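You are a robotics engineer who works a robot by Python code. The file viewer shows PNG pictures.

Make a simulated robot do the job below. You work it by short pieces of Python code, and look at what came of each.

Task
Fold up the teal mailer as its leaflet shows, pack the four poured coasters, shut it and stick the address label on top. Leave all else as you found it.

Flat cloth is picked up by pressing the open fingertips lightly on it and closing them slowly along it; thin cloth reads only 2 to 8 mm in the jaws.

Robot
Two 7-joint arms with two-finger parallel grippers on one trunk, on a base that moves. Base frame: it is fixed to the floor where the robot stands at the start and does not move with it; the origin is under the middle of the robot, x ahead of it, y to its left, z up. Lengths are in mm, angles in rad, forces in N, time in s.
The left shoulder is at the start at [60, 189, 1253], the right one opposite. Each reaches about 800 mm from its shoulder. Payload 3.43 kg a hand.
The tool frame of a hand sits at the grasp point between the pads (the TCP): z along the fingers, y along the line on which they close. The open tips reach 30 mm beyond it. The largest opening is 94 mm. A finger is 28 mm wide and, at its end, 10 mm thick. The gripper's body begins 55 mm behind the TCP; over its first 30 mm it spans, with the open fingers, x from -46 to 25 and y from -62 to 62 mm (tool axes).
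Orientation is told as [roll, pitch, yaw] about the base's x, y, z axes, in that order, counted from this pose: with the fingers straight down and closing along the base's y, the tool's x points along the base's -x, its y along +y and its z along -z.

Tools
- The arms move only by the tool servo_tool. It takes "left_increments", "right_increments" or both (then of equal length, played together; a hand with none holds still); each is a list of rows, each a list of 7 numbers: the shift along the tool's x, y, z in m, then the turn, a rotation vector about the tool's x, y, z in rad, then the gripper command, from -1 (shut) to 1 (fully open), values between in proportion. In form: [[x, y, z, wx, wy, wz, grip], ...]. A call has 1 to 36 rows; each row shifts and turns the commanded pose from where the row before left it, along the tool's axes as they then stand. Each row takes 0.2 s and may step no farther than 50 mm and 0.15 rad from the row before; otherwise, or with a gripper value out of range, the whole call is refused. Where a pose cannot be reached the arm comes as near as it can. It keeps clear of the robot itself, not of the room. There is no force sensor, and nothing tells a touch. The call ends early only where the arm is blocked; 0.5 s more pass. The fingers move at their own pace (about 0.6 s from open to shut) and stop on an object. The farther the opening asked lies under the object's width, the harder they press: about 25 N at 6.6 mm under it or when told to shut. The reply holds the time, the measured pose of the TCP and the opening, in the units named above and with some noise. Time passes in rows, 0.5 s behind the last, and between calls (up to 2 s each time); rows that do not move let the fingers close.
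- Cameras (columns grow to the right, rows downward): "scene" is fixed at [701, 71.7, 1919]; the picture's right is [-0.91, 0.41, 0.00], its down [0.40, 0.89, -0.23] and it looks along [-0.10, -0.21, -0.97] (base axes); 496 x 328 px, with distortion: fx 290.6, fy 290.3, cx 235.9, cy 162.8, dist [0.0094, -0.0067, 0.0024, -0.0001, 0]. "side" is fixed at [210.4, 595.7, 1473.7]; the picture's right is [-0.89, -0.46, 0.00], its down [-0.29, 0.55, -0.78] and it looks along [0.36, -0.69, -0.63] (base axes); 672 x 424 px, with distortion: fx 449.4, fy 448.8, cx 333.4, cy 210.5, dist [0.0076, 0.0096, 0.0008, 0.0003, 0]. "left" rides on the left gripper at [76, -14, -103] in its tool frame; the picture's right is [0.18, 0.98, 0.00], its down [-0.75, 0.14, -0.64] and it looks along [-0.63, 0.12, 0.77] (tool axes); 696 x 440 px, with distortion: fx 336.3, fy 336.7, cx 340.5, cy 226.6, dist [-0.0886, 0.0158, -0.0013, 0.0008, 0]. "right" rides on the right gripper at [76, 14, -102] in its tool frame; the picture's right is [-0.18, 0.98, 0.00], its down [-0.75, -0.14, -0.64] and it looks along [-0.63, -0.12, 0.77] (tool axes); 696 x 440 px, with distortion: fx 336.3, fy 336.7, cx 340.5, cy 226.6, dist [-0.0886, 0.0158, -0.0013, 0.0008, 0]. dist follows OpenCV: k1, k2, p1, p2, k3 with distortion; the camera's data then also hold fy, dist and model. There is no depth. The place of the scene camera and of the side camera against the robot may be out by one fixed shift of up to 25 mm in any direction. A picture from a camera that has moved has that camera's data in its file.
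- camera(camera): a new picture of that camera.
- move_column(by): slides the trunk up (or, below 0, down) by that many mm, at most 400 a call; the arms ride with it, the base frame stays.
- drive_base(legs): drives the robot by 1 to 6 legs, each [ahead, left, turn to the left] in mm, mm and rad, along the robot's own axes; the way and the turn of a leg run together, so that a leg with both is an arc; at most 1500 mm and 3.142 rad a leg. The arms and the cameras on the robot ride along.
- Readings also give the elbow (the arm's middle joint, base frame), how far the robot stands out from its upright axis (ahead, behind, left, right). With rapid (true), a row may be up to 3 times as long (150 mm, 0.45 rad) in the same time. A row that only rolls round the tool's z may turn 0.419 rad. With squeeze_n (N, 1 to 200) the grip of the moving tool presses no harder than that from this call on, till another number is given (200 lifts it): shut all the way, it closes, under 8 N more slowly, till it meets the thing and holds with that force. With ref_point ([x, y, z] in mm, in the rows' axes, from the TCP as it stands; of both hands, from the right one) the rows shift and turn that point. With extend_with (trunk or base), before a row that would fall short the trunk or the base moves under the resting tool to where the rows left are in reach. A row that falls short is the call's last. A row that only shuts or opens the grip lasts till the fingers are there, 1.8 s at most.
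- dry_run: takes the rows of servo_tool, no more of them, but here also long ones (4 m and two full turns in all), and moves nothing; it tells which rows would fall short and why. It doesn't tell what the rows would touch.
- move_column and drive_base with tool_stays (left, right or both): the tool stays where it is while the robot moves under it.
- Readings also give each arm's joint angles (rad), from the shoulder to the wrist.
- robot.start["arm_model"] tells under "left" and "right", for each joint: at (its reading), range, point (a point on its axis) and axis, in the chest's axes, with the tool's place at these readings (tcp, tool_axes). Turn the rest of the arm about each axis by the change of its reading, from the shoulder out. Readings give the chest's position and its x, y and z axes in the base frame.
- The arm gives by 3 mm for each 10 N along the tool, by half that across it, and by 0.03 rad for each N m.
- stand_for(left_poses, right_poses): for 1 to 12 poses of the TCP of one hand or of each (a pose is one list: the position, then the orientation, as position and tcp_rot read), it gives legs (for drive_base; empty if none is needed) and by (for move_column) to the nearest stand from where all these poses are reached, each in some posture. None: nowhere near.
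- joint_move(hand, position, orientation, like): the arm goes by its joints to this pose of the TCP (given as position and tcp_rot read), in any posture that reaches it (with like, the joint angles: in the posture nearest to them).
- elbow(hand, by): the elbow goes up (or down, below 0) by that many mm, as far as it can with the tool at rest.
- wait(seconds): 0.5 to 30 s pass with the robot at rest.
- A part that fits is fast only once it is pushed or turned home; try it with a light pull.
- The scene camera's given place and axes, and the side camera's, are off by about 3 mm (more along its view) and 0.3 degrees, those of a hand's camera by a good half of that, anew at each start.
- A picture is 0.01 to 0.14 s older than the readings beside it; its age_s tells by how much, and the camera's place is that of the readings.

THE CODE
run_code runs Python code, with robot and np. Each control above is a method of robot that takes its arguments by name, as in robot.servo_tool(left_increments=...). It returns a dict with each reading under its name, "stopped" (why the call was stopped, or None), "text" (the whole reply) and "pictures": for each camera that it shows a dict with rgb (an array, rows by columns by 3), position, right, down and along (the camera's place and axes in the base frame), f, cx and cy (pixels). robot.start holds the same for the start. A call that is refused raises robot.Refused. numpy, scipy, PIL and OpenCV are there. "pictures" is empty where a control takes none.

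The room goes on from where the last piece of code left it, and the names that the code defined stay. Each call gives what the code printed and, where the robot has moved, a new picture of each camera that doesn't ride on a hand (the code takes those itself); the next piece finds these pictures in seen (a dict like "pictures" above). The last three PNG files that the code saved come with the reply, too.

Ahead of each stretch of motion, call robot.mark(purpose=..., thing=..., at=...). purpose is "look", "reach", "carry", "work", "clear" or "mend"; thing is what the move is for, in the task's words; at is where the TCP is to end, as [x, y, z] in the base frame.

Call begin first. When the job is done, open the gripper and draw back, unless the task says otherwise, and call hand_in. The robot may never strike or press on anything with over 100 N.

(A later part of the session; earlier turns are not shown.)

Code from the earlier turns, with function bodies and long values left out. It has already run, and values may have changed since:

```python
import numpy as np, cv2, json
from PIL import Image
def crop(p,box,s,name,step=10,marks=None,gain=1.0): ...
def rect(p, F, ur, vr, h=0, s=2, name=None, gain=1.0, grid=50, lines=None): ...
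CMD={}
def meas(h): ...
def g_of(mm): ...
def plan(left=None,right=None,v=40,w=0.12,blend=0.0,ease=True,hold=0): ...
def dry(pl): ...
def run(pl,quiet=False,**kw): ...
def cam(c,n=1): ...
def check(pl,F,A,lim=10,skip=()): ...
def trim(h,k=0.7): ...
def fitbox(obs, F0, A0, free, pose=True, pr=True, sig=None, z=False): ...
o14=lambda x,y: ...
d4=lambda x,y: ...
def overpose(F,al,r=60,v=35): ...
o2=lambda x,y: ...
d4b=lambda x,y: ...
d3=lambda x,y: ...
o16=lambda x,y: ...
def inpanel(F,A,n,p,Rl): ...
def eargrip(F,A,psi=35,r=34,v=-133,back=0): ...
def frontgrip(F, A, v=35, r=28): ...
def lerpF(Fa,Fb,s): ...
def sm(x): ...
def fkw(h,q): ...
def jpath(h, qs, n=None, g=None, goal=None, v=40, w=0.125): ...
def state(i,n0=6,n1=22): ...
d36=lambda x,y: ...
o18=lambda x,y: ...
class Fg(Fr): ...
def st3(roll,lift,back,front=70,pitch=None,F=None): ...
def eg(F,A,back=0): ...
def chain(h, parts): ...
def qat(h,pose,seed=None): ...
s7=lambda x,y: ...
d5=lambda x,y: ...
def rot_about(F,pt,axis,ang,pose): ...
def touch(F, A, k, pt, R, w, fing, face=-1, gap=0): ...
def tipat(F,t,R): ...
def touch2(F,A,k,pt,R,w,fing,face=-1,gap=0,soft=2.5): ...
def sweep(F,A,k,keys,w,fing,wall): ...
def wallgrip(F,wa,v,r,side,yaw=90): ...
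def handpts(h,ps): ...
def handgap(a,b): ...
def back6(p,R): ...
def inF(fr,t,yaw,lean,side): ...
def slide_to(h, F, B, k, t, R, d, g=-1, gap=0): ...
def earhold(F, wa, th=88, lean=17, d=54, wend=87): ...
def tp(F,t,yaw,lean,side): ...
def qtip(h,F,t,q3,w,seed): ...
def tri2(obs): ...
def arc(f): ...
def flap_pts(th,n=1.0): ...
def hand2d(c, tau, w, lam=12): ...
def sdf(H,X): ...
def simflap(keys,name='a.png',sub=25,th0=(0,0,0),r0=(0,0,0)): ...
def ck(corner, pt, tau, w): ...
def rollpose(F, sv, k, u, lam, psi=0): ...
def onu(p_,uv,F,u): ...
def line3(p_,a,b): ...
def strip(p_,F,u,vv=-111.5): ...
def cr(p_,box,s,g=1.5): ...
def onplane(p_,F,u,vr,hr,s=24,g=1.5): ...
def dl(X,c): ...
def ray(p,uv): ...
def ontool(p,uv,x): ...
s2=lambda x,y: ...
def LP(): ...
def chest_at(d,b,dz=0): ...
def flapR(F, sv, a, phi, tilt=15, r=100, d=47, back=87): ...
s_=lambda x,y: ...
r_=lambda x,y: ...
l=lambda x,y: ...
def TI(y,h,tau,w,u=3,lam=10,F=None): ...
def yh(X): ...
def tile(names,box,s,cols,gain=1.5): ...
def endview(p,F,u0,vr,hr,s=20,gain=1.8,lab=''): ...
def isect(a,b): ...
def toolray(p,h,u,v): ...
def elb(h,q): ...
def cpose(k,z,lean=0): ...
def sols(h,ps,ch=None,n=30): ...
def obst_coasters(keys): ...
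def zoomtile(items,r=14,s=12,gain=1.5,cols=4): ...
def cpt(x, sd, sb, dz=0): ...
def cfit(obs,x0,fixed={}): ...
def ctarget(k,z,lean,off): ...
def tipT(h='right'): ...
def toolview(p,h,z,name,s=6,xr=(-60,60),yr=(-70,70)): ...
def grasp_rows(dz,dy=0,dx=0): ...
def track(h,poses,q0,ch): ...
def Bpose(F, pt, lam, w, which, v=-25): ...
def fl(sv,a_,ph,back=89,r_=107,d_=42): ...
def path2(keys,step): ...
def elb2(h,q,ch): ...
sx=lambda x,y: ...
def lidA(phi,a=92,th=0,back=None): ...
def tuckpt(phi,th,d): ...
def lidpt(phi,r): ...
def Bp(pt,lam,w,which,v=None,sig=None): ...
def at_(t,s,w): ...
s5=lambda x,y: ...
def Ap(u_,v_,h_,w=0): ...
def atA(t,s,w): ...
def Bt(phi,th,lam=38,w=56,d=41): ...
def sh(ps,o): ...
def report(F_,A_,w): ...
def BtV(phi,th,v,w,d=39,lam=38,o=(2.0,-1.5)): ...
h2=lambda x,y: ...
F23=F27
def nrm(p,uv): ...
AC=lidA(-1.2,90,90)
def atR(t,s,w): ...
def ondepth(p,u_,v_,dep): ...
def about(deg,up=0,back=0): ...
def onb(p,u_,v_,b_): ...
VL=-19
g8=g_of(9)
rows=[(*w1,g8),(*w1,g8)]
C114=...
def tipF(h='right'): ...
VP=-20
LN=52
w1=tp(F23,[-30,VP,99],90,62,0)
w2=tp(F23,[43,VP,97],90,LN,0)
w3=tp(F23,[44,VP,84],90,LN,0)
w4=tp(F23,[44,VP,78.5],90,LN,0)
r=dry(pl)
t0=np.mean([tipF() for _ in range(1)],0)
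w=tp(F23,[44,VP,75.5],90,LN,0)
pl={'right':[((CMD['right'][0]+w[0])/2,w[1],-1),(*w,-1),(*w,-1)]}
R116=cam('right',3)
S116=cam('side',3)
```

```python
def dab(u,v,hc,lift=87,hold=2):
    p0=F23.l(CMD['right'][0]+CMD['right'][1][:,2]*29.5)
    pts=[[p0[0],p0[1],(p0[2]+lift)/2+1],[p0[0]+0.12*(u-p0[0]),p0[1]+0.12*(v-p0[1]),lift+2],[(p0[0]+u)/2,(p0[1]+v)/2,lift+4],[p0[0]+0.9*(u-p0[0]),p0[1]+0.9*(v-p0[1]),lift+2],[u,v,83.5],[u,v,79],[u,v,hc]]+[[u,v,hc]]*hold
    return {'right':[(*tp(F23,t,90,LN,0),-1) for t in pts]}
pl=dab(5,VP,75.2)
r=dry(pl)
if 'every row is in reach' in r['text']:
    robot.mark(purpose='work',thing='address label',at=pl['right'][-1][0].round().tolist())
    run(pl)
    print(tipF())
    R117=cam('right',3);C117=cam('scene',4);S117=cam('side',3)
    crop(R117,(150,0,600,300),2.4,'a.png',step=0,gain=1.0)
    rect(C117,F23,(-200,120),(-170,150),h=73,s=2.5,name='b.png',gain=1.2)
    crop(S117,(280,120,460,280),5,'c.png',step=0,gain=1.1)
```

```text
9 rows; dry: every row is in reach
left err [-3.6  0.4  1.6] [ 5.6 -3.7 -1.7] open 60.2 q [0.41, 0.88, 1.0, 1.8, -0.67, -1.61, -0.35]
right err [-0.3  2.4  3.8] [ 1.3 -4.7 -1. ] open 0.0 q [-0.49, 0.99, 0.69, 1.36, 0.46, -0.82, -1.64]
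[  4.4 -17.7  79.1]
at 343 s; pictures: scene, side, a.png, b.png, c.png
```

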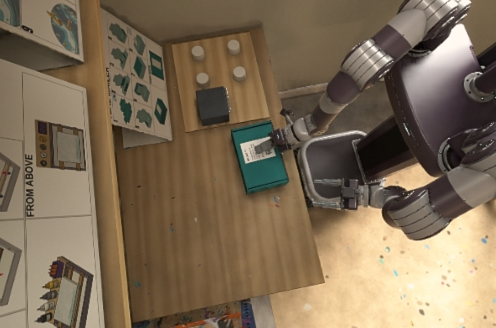

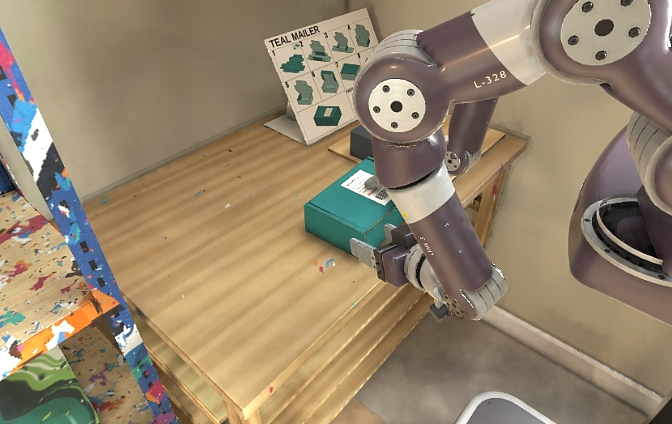

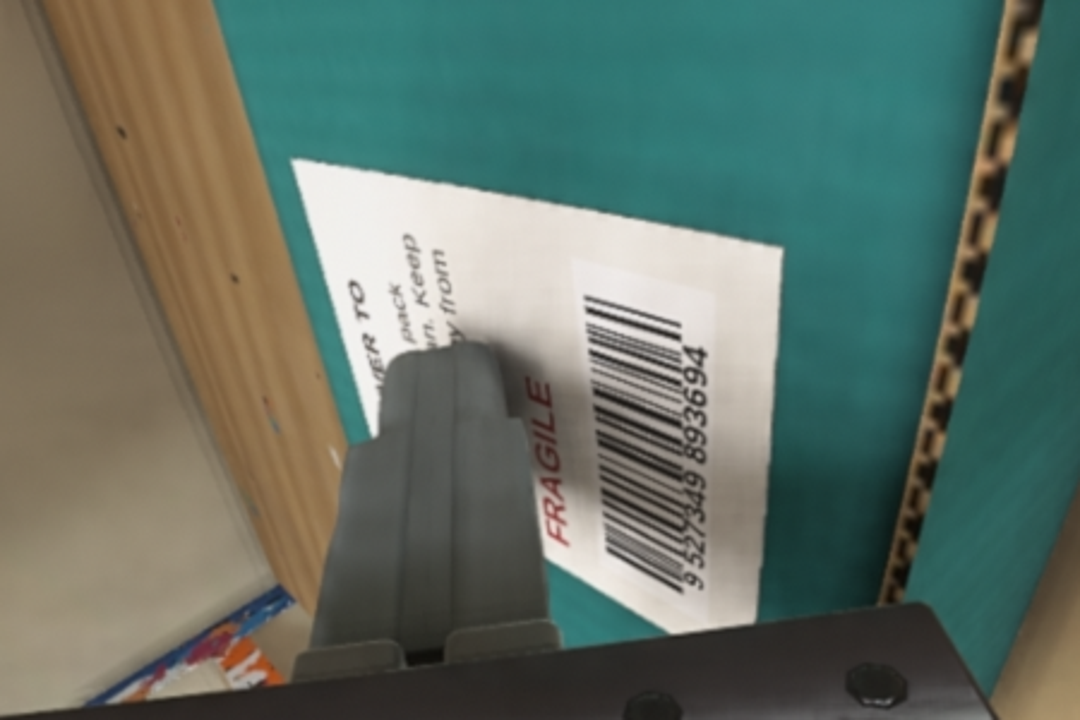

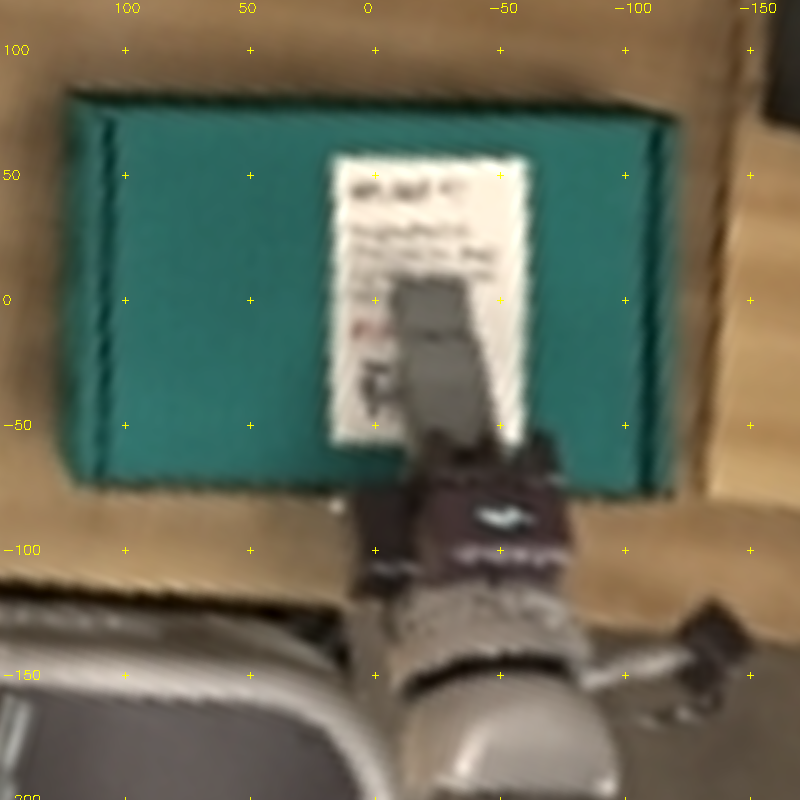

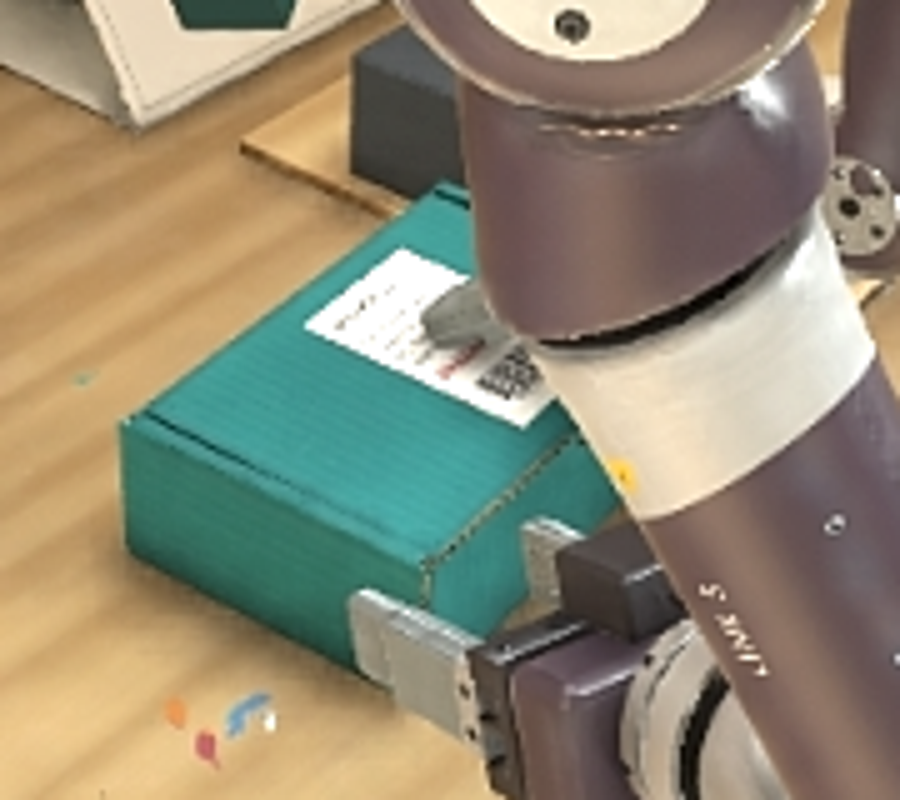

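```python
pl=dab(-34,VP-1,73.2,lift=86)
r=dry(pl)
if 'every row is in reach' in r['text']:
    robot.mark(purpose='work',thing='address label',at=pl['right'][-1][0].round().tolist())
    run(pl)
    print(tipF())
    R118=cam('right',3);C118=cam('scene',4);S118=cam('side',3)
    crop(R118,(150,0,600,300),2.4,'a.png',step=0,gain=1.0)
    rect(C118,F23,(-200,120),(-170,150),h=73,s=2.5,name='b.png',gain=1.2)
    crop(S118,(280,120,460,280),5,'c.png',step=0,gain=1.1)
```

```text
9 rows; dry: every row is in reach
left err [-3.8  0.6  1.6] [ 4.7 -3.1 -3.5] open 60.2 q [0.41, 0.88, 1.0, 1.8, -0.67, -1.61, -0.35]
right err [0.8 0.7 3.5] [-0.2 -7.5 -3. ] open 0.0 q [-0.53, 0.93, 0.77, 1.44, 0.46, -0.92, -1.58]
[-33.2 -20.2  76.9]
at 345 s; pictures: scene, side, a.png, b.png, c.png
```

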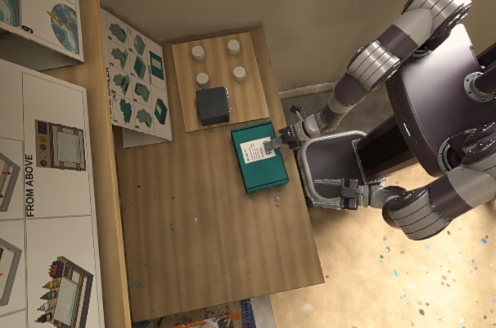

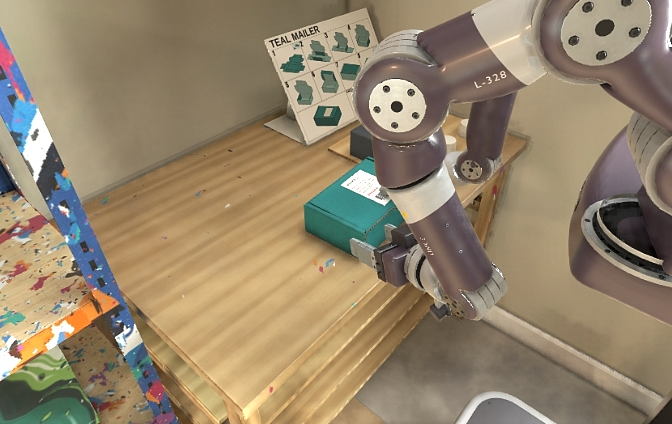

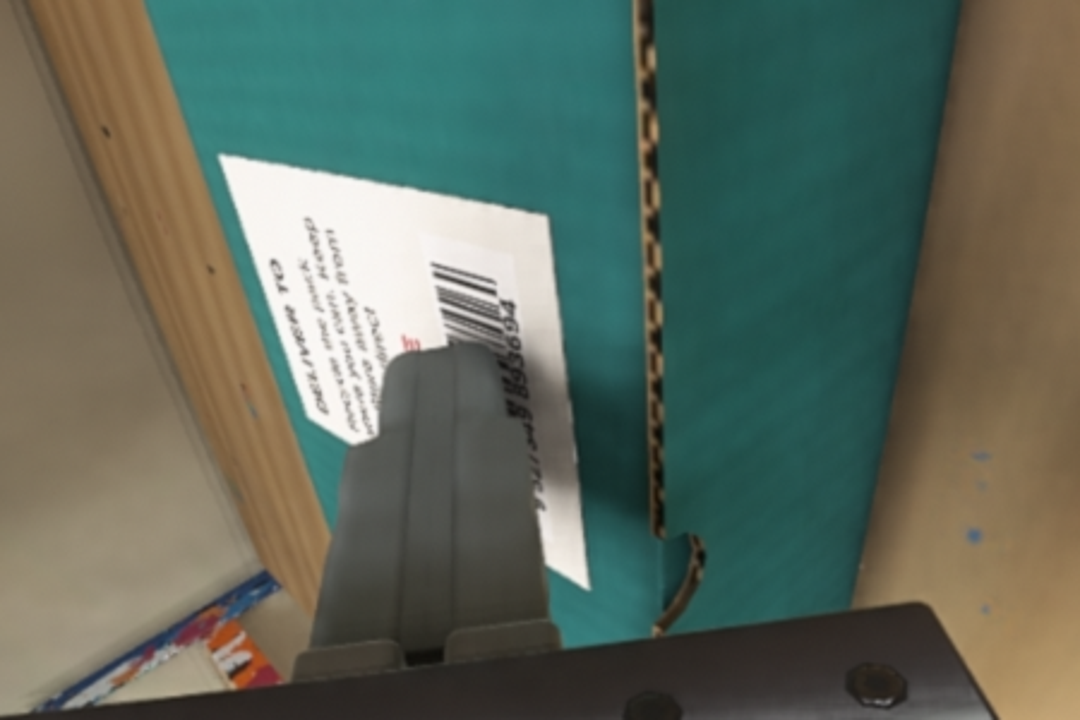

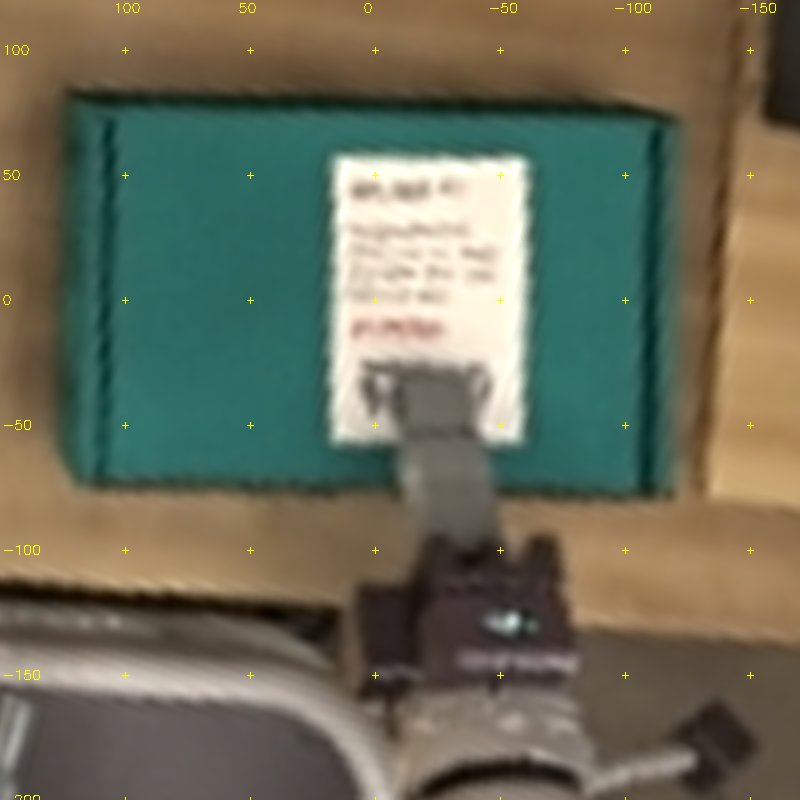

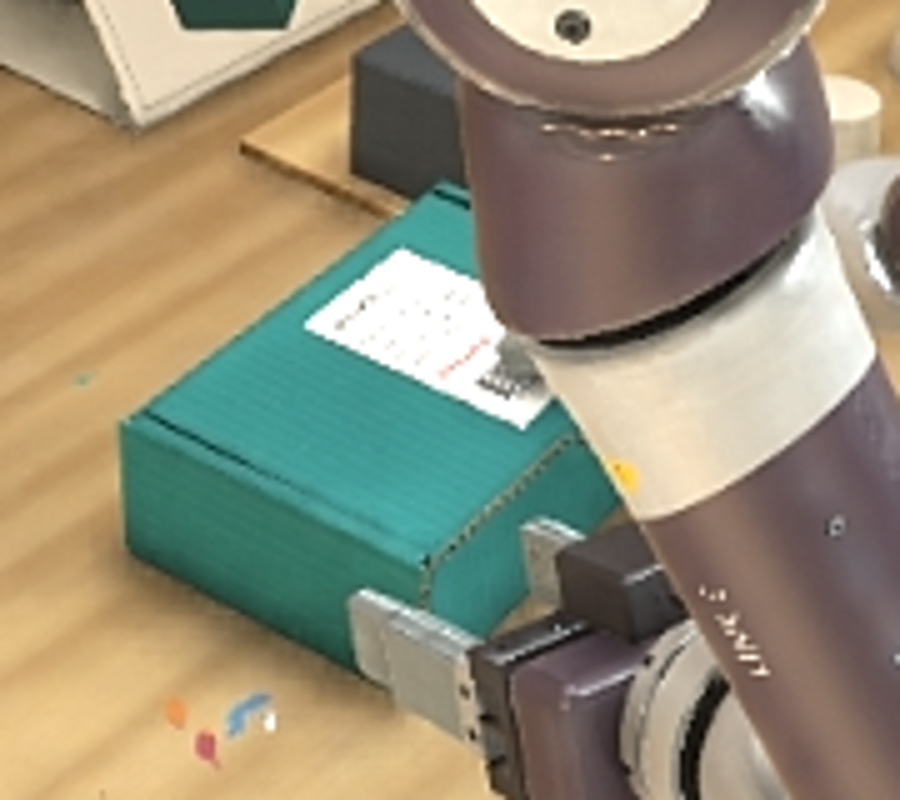

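```python
pts=[[-36,VP-1,74.2],[-39,VP-1,74.9],[-42,VP-1,75.8],[-45,VP-1,77.5],[-48,VP-1,82],[-52,VP-1,89]]
pl={'right':[(*tp(F23,t,90,LN,0),-1) for t in pts]}
r=dry(pl)
if 'every row is in reach' in r['text']:
    robot.mark(purpose='work',thing='address label',at=pl['right'][-1][0].round().tolist())
    run(pl)
    print(tipF())
    R119=cam('right',3);C119=cam('scene',6);S119=cam('side',4)
    crop(R119,(150,0,600,300),2.4,'a.png',step=0,gain=1.0)
    a=rect(C114,F23,(-110,110),(-150,150),h=73,s=2,gain=1.2);b=rect(C119,F23,(-110,110),(-150,150),h=73,s=2,gain=1.2)
    Image.fromarray(np.hstack([a,b])).save('b.png')
    crop(S119,(280,120,460,280),5,'c.png',step=0,gain=1.1)
```

```text
6 rows; dry: every row is in reach
left err [-3.5  0.6  1.7] [ 4.3 -2.9 -4.5] open 60.2 q [0.41, 0.88, 1.0, 1.81, -0.67, -1.61, -0.35]
right err [0.6 1.2 0.5] [ 0.4  2.5 -1. ] open 0.0 q [-0.56, 0.86, 0.8, 1.52, 0.48, -0.94, -1.56]
[-51.6 -19.7  89.5]
at 347 s; pictures: scene, side, a.png, b.png, c.png
```

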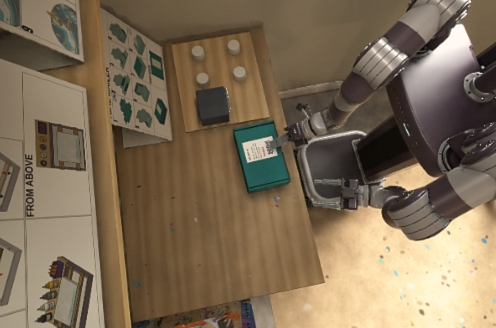

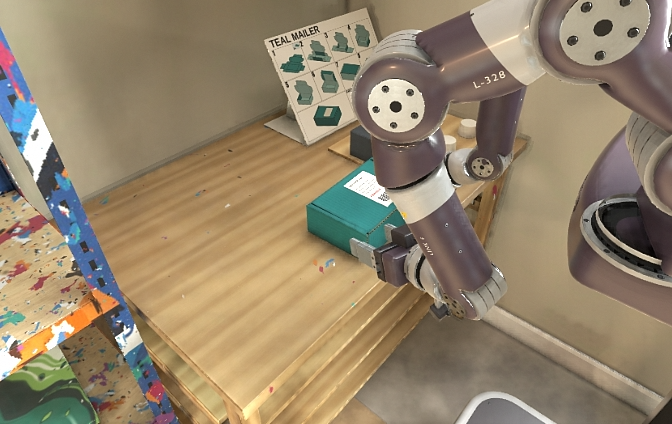

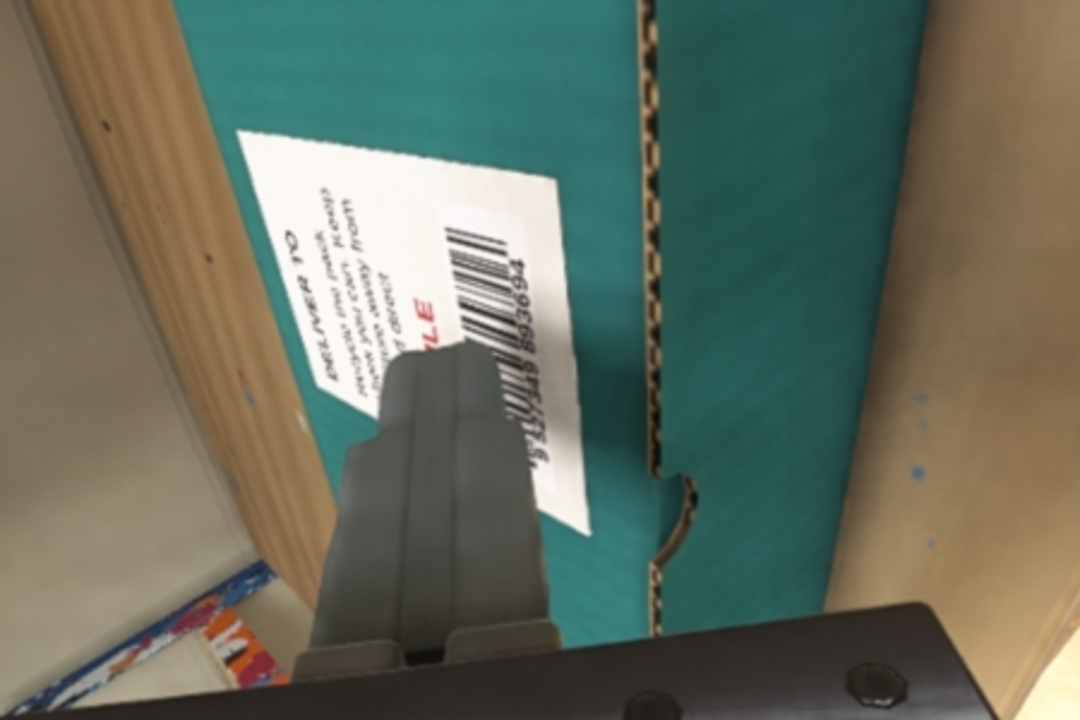

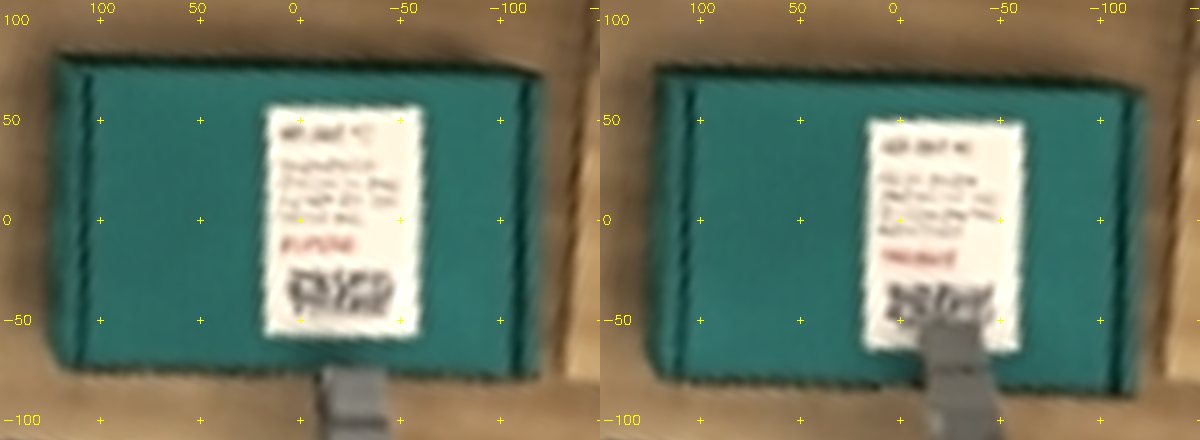

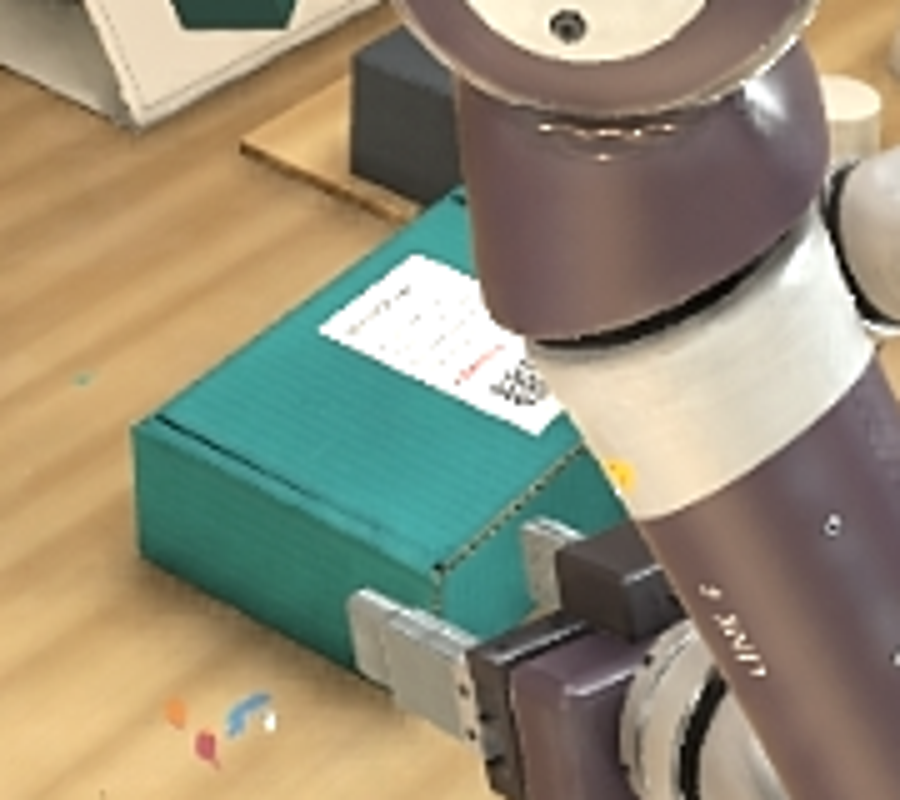

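```python
import copy
F24=copy.deepcopy(F23)
print(vars(F24).keys())
for k,v in vars(F24).items():
    if isinstance(v,np.ndarray) and v.shape==(3,): setattr(F24,k,F23.w([-7,0,0])); print('origin attr',k)
w1=tp(F23,[-68,-22,125],90,55,0); w2=tp(F23,[-125,-30,175],90,60,0)
pl=plan(right=[(*w1,g_of(12),16),(*w2,1.0,22)],blend=15)
check(pl,F24,AC,lim=14)
print([round(x[2],2) for x in pl['right']])
r=dry(pl)
```

```text
dict_keys(['c', 'th', 'R'])
origin attr c
[-0.95, -0.85, -0.73, -0.24, 0.26, 0.75, 1.0]
7 rows; dry: every row is in reach
at 347 s; pictures: scene, side
```

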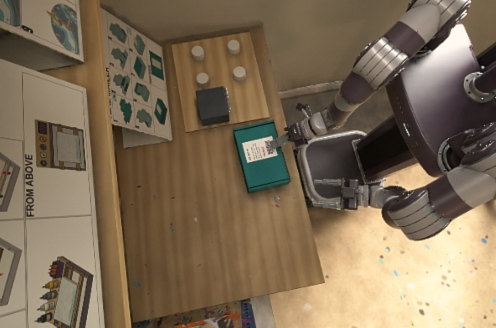

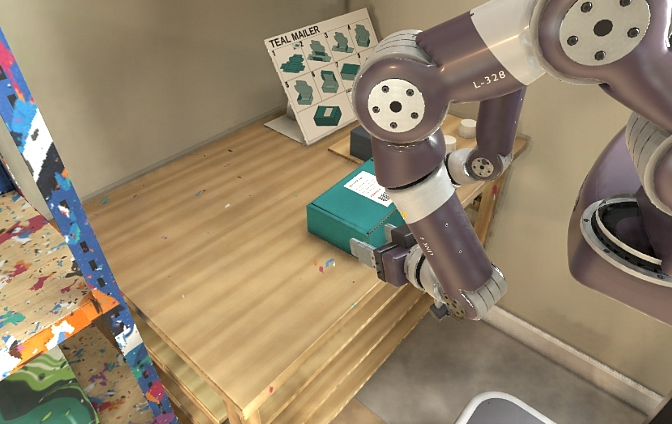

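```python
robot.mark(purpose='clear',thing='teal mailer',at=w2[0].round().tolist())
run(pl)
print(tipF(),tipF('left'))
R120=cam('right',3);L120=cam('left',3);C120=cam('scene',6);S120=cam('side',4)
crop(R120,(0,0,696,440),1.6,'a.png',step=0,gain=1.1)
crop(L120,(0,0,696,440),1.6,'b.png',step=0,gain=1.1)
st=robot.start['pictures']['scene']['rgb']
a=np.array(Image.fromarray(np.asarray(st).astype(np.uint8)).crop((90,0,400,328)).resize((620,656),Image.BICUBIC));b=np.array(Image.fromarray(np.asarray(C120['rgb']).astype(np.uint8)).crop((90,0,400,328)).resize((620,656),Image.BICUBIC))
Image.fromarray(np.hstack([a,b])).save('c.png')
```

```text
left err [-3.5  0.6  1.6] [ 4.3 -2.9 -4.5] open 60.2 q [0.41, 0.88, 1.0, 1.81, -0.67, -1.61, -0.35]
right err [ 0.8 -1.   1.6] [2.9 5.8 6. ] open 93.9 q [-0.71, 0.54, 0.95, 1.88, 0.57, -1.23, -1.44]
[-124.1  -30.6  176.4] [-128.6  185.   136.7]
at 348 s; pictures: scene, side, a.png, b.png, c.png
```

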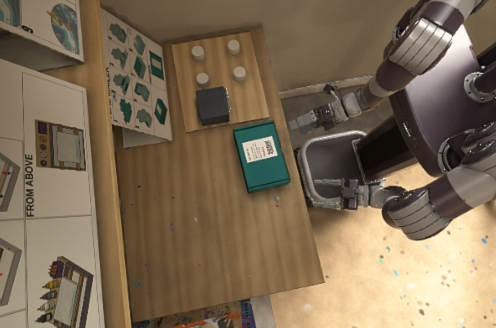

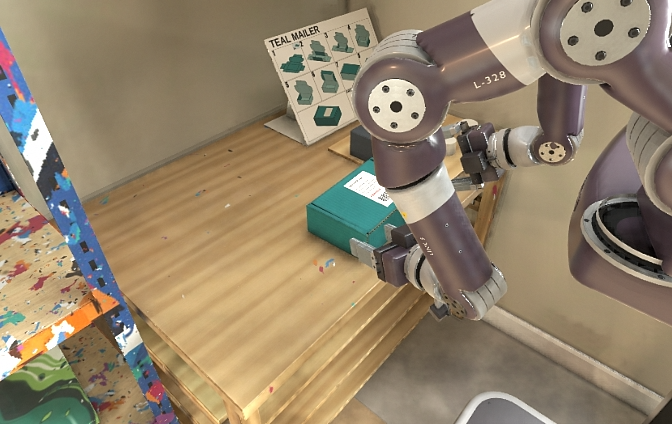

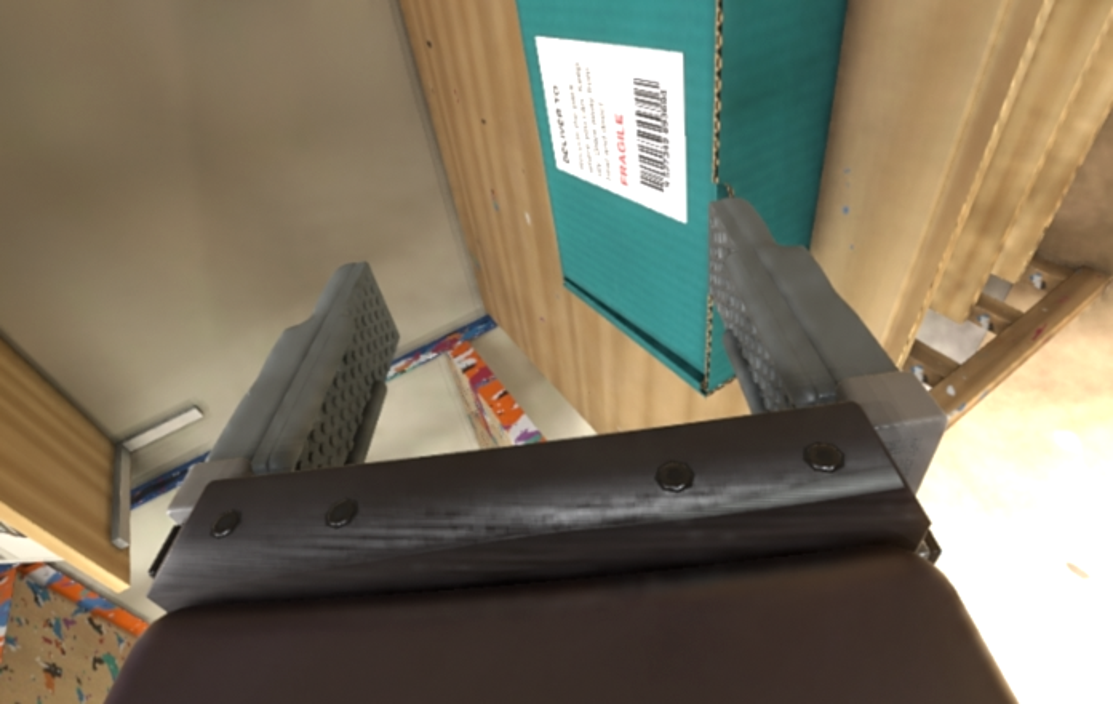

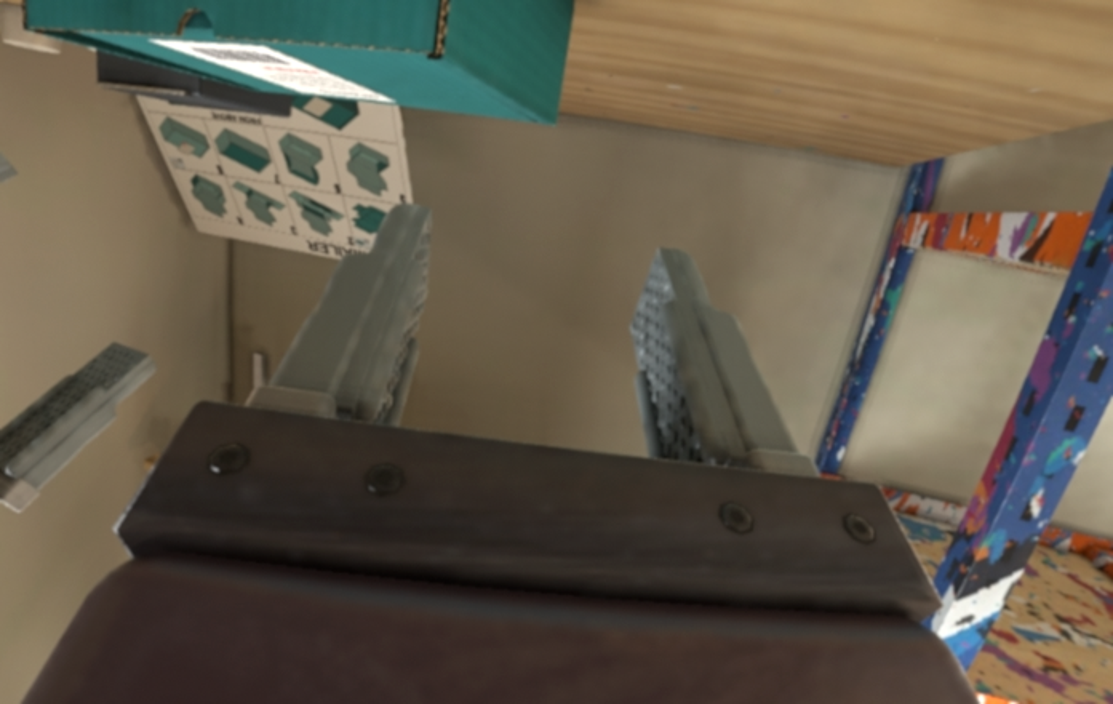

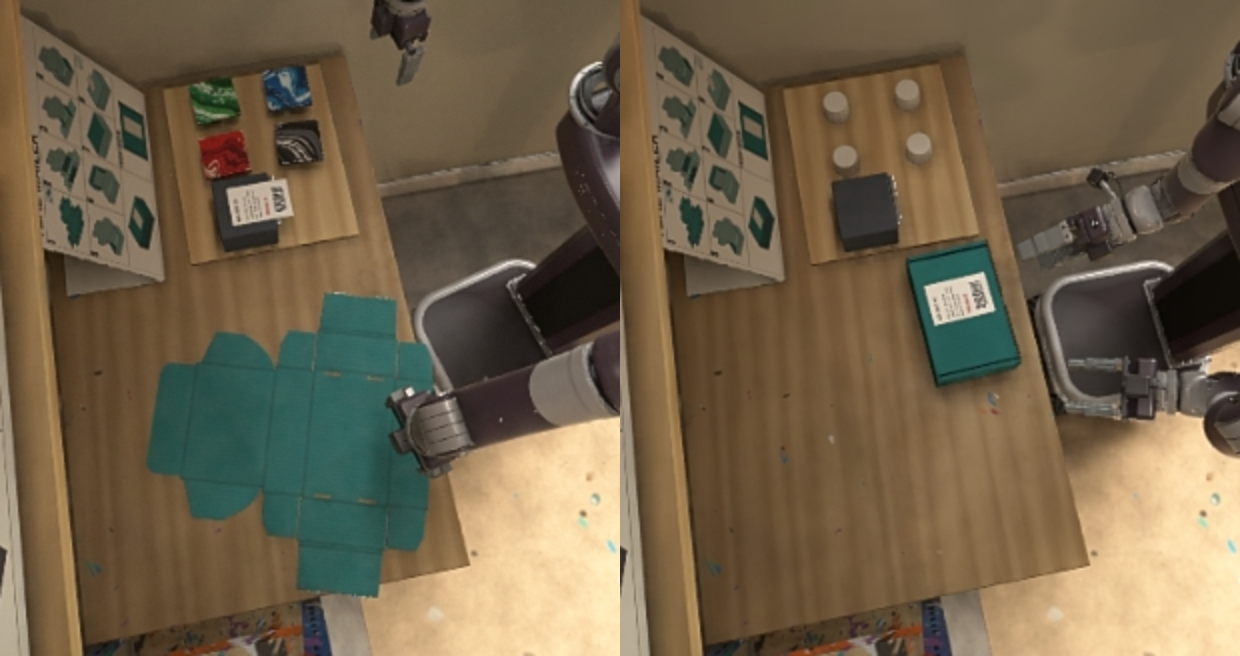

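```python
C121=cam('scene',10)
crop(C121,(125,35,185,135),9,'a.png',step=0,gain=1.8)
s0=robot.start['pictures']['side']
crop(s0,(255,0,420,150),6,'b.png',step=0,gain=1.1)
rect(C121,F24,(-110,110),(-150,150),h=73,s=3,name='c.png',gain=1.2)
import os
print(sorted([f for f in os.listdir('.') if f.endswith('.png')]))
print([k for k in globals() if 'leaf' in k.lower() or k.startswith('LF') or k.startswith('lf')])
```

```text
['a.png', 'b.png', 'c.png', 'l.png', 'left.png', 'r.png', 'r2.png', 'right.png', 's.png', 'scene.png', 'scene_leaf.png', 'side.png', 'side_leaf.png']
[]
at 348 s; pictures: a.png, b.png, c.png
```

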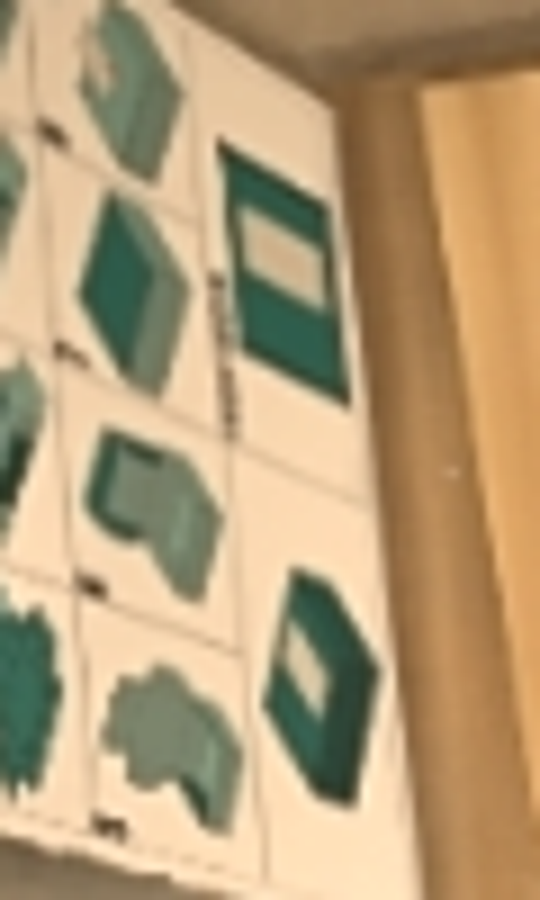

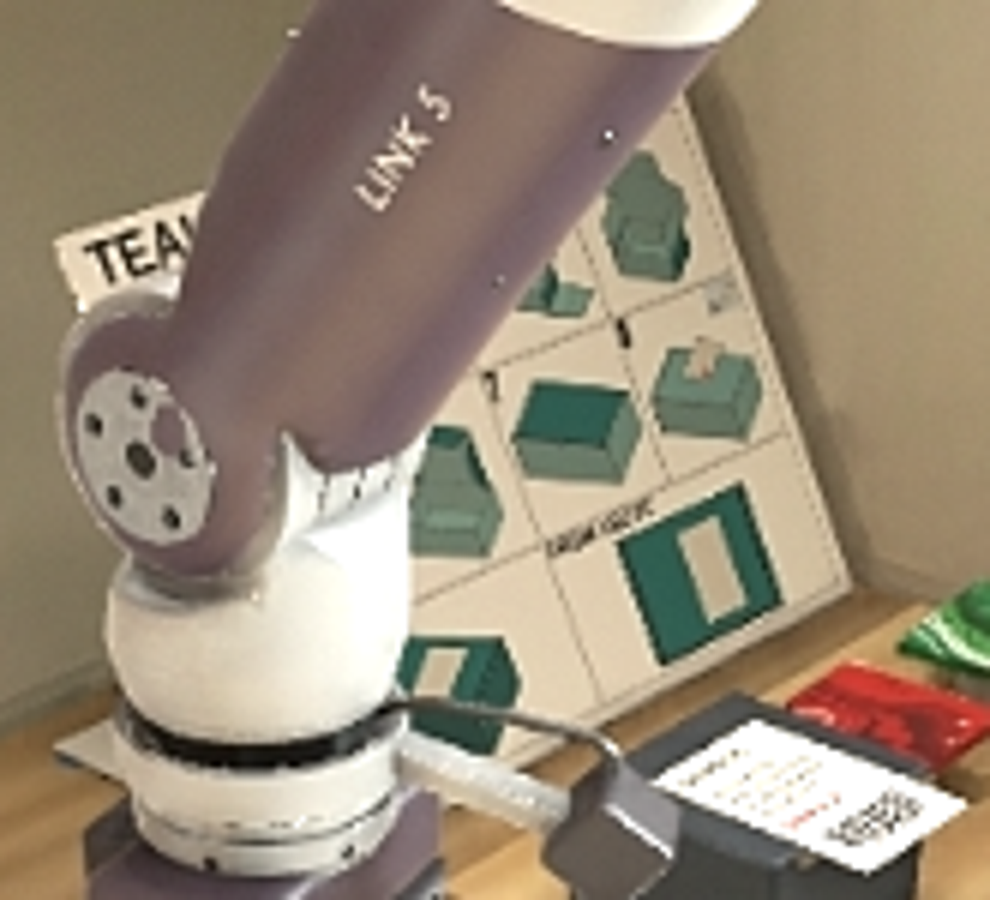

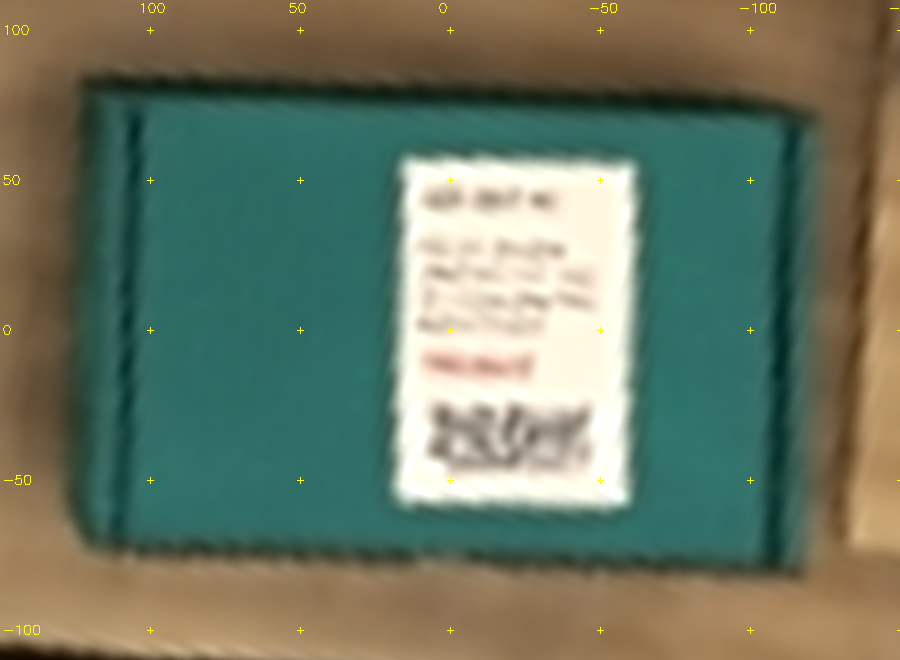

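Request:
hand_in()

```text
Handed in.
```

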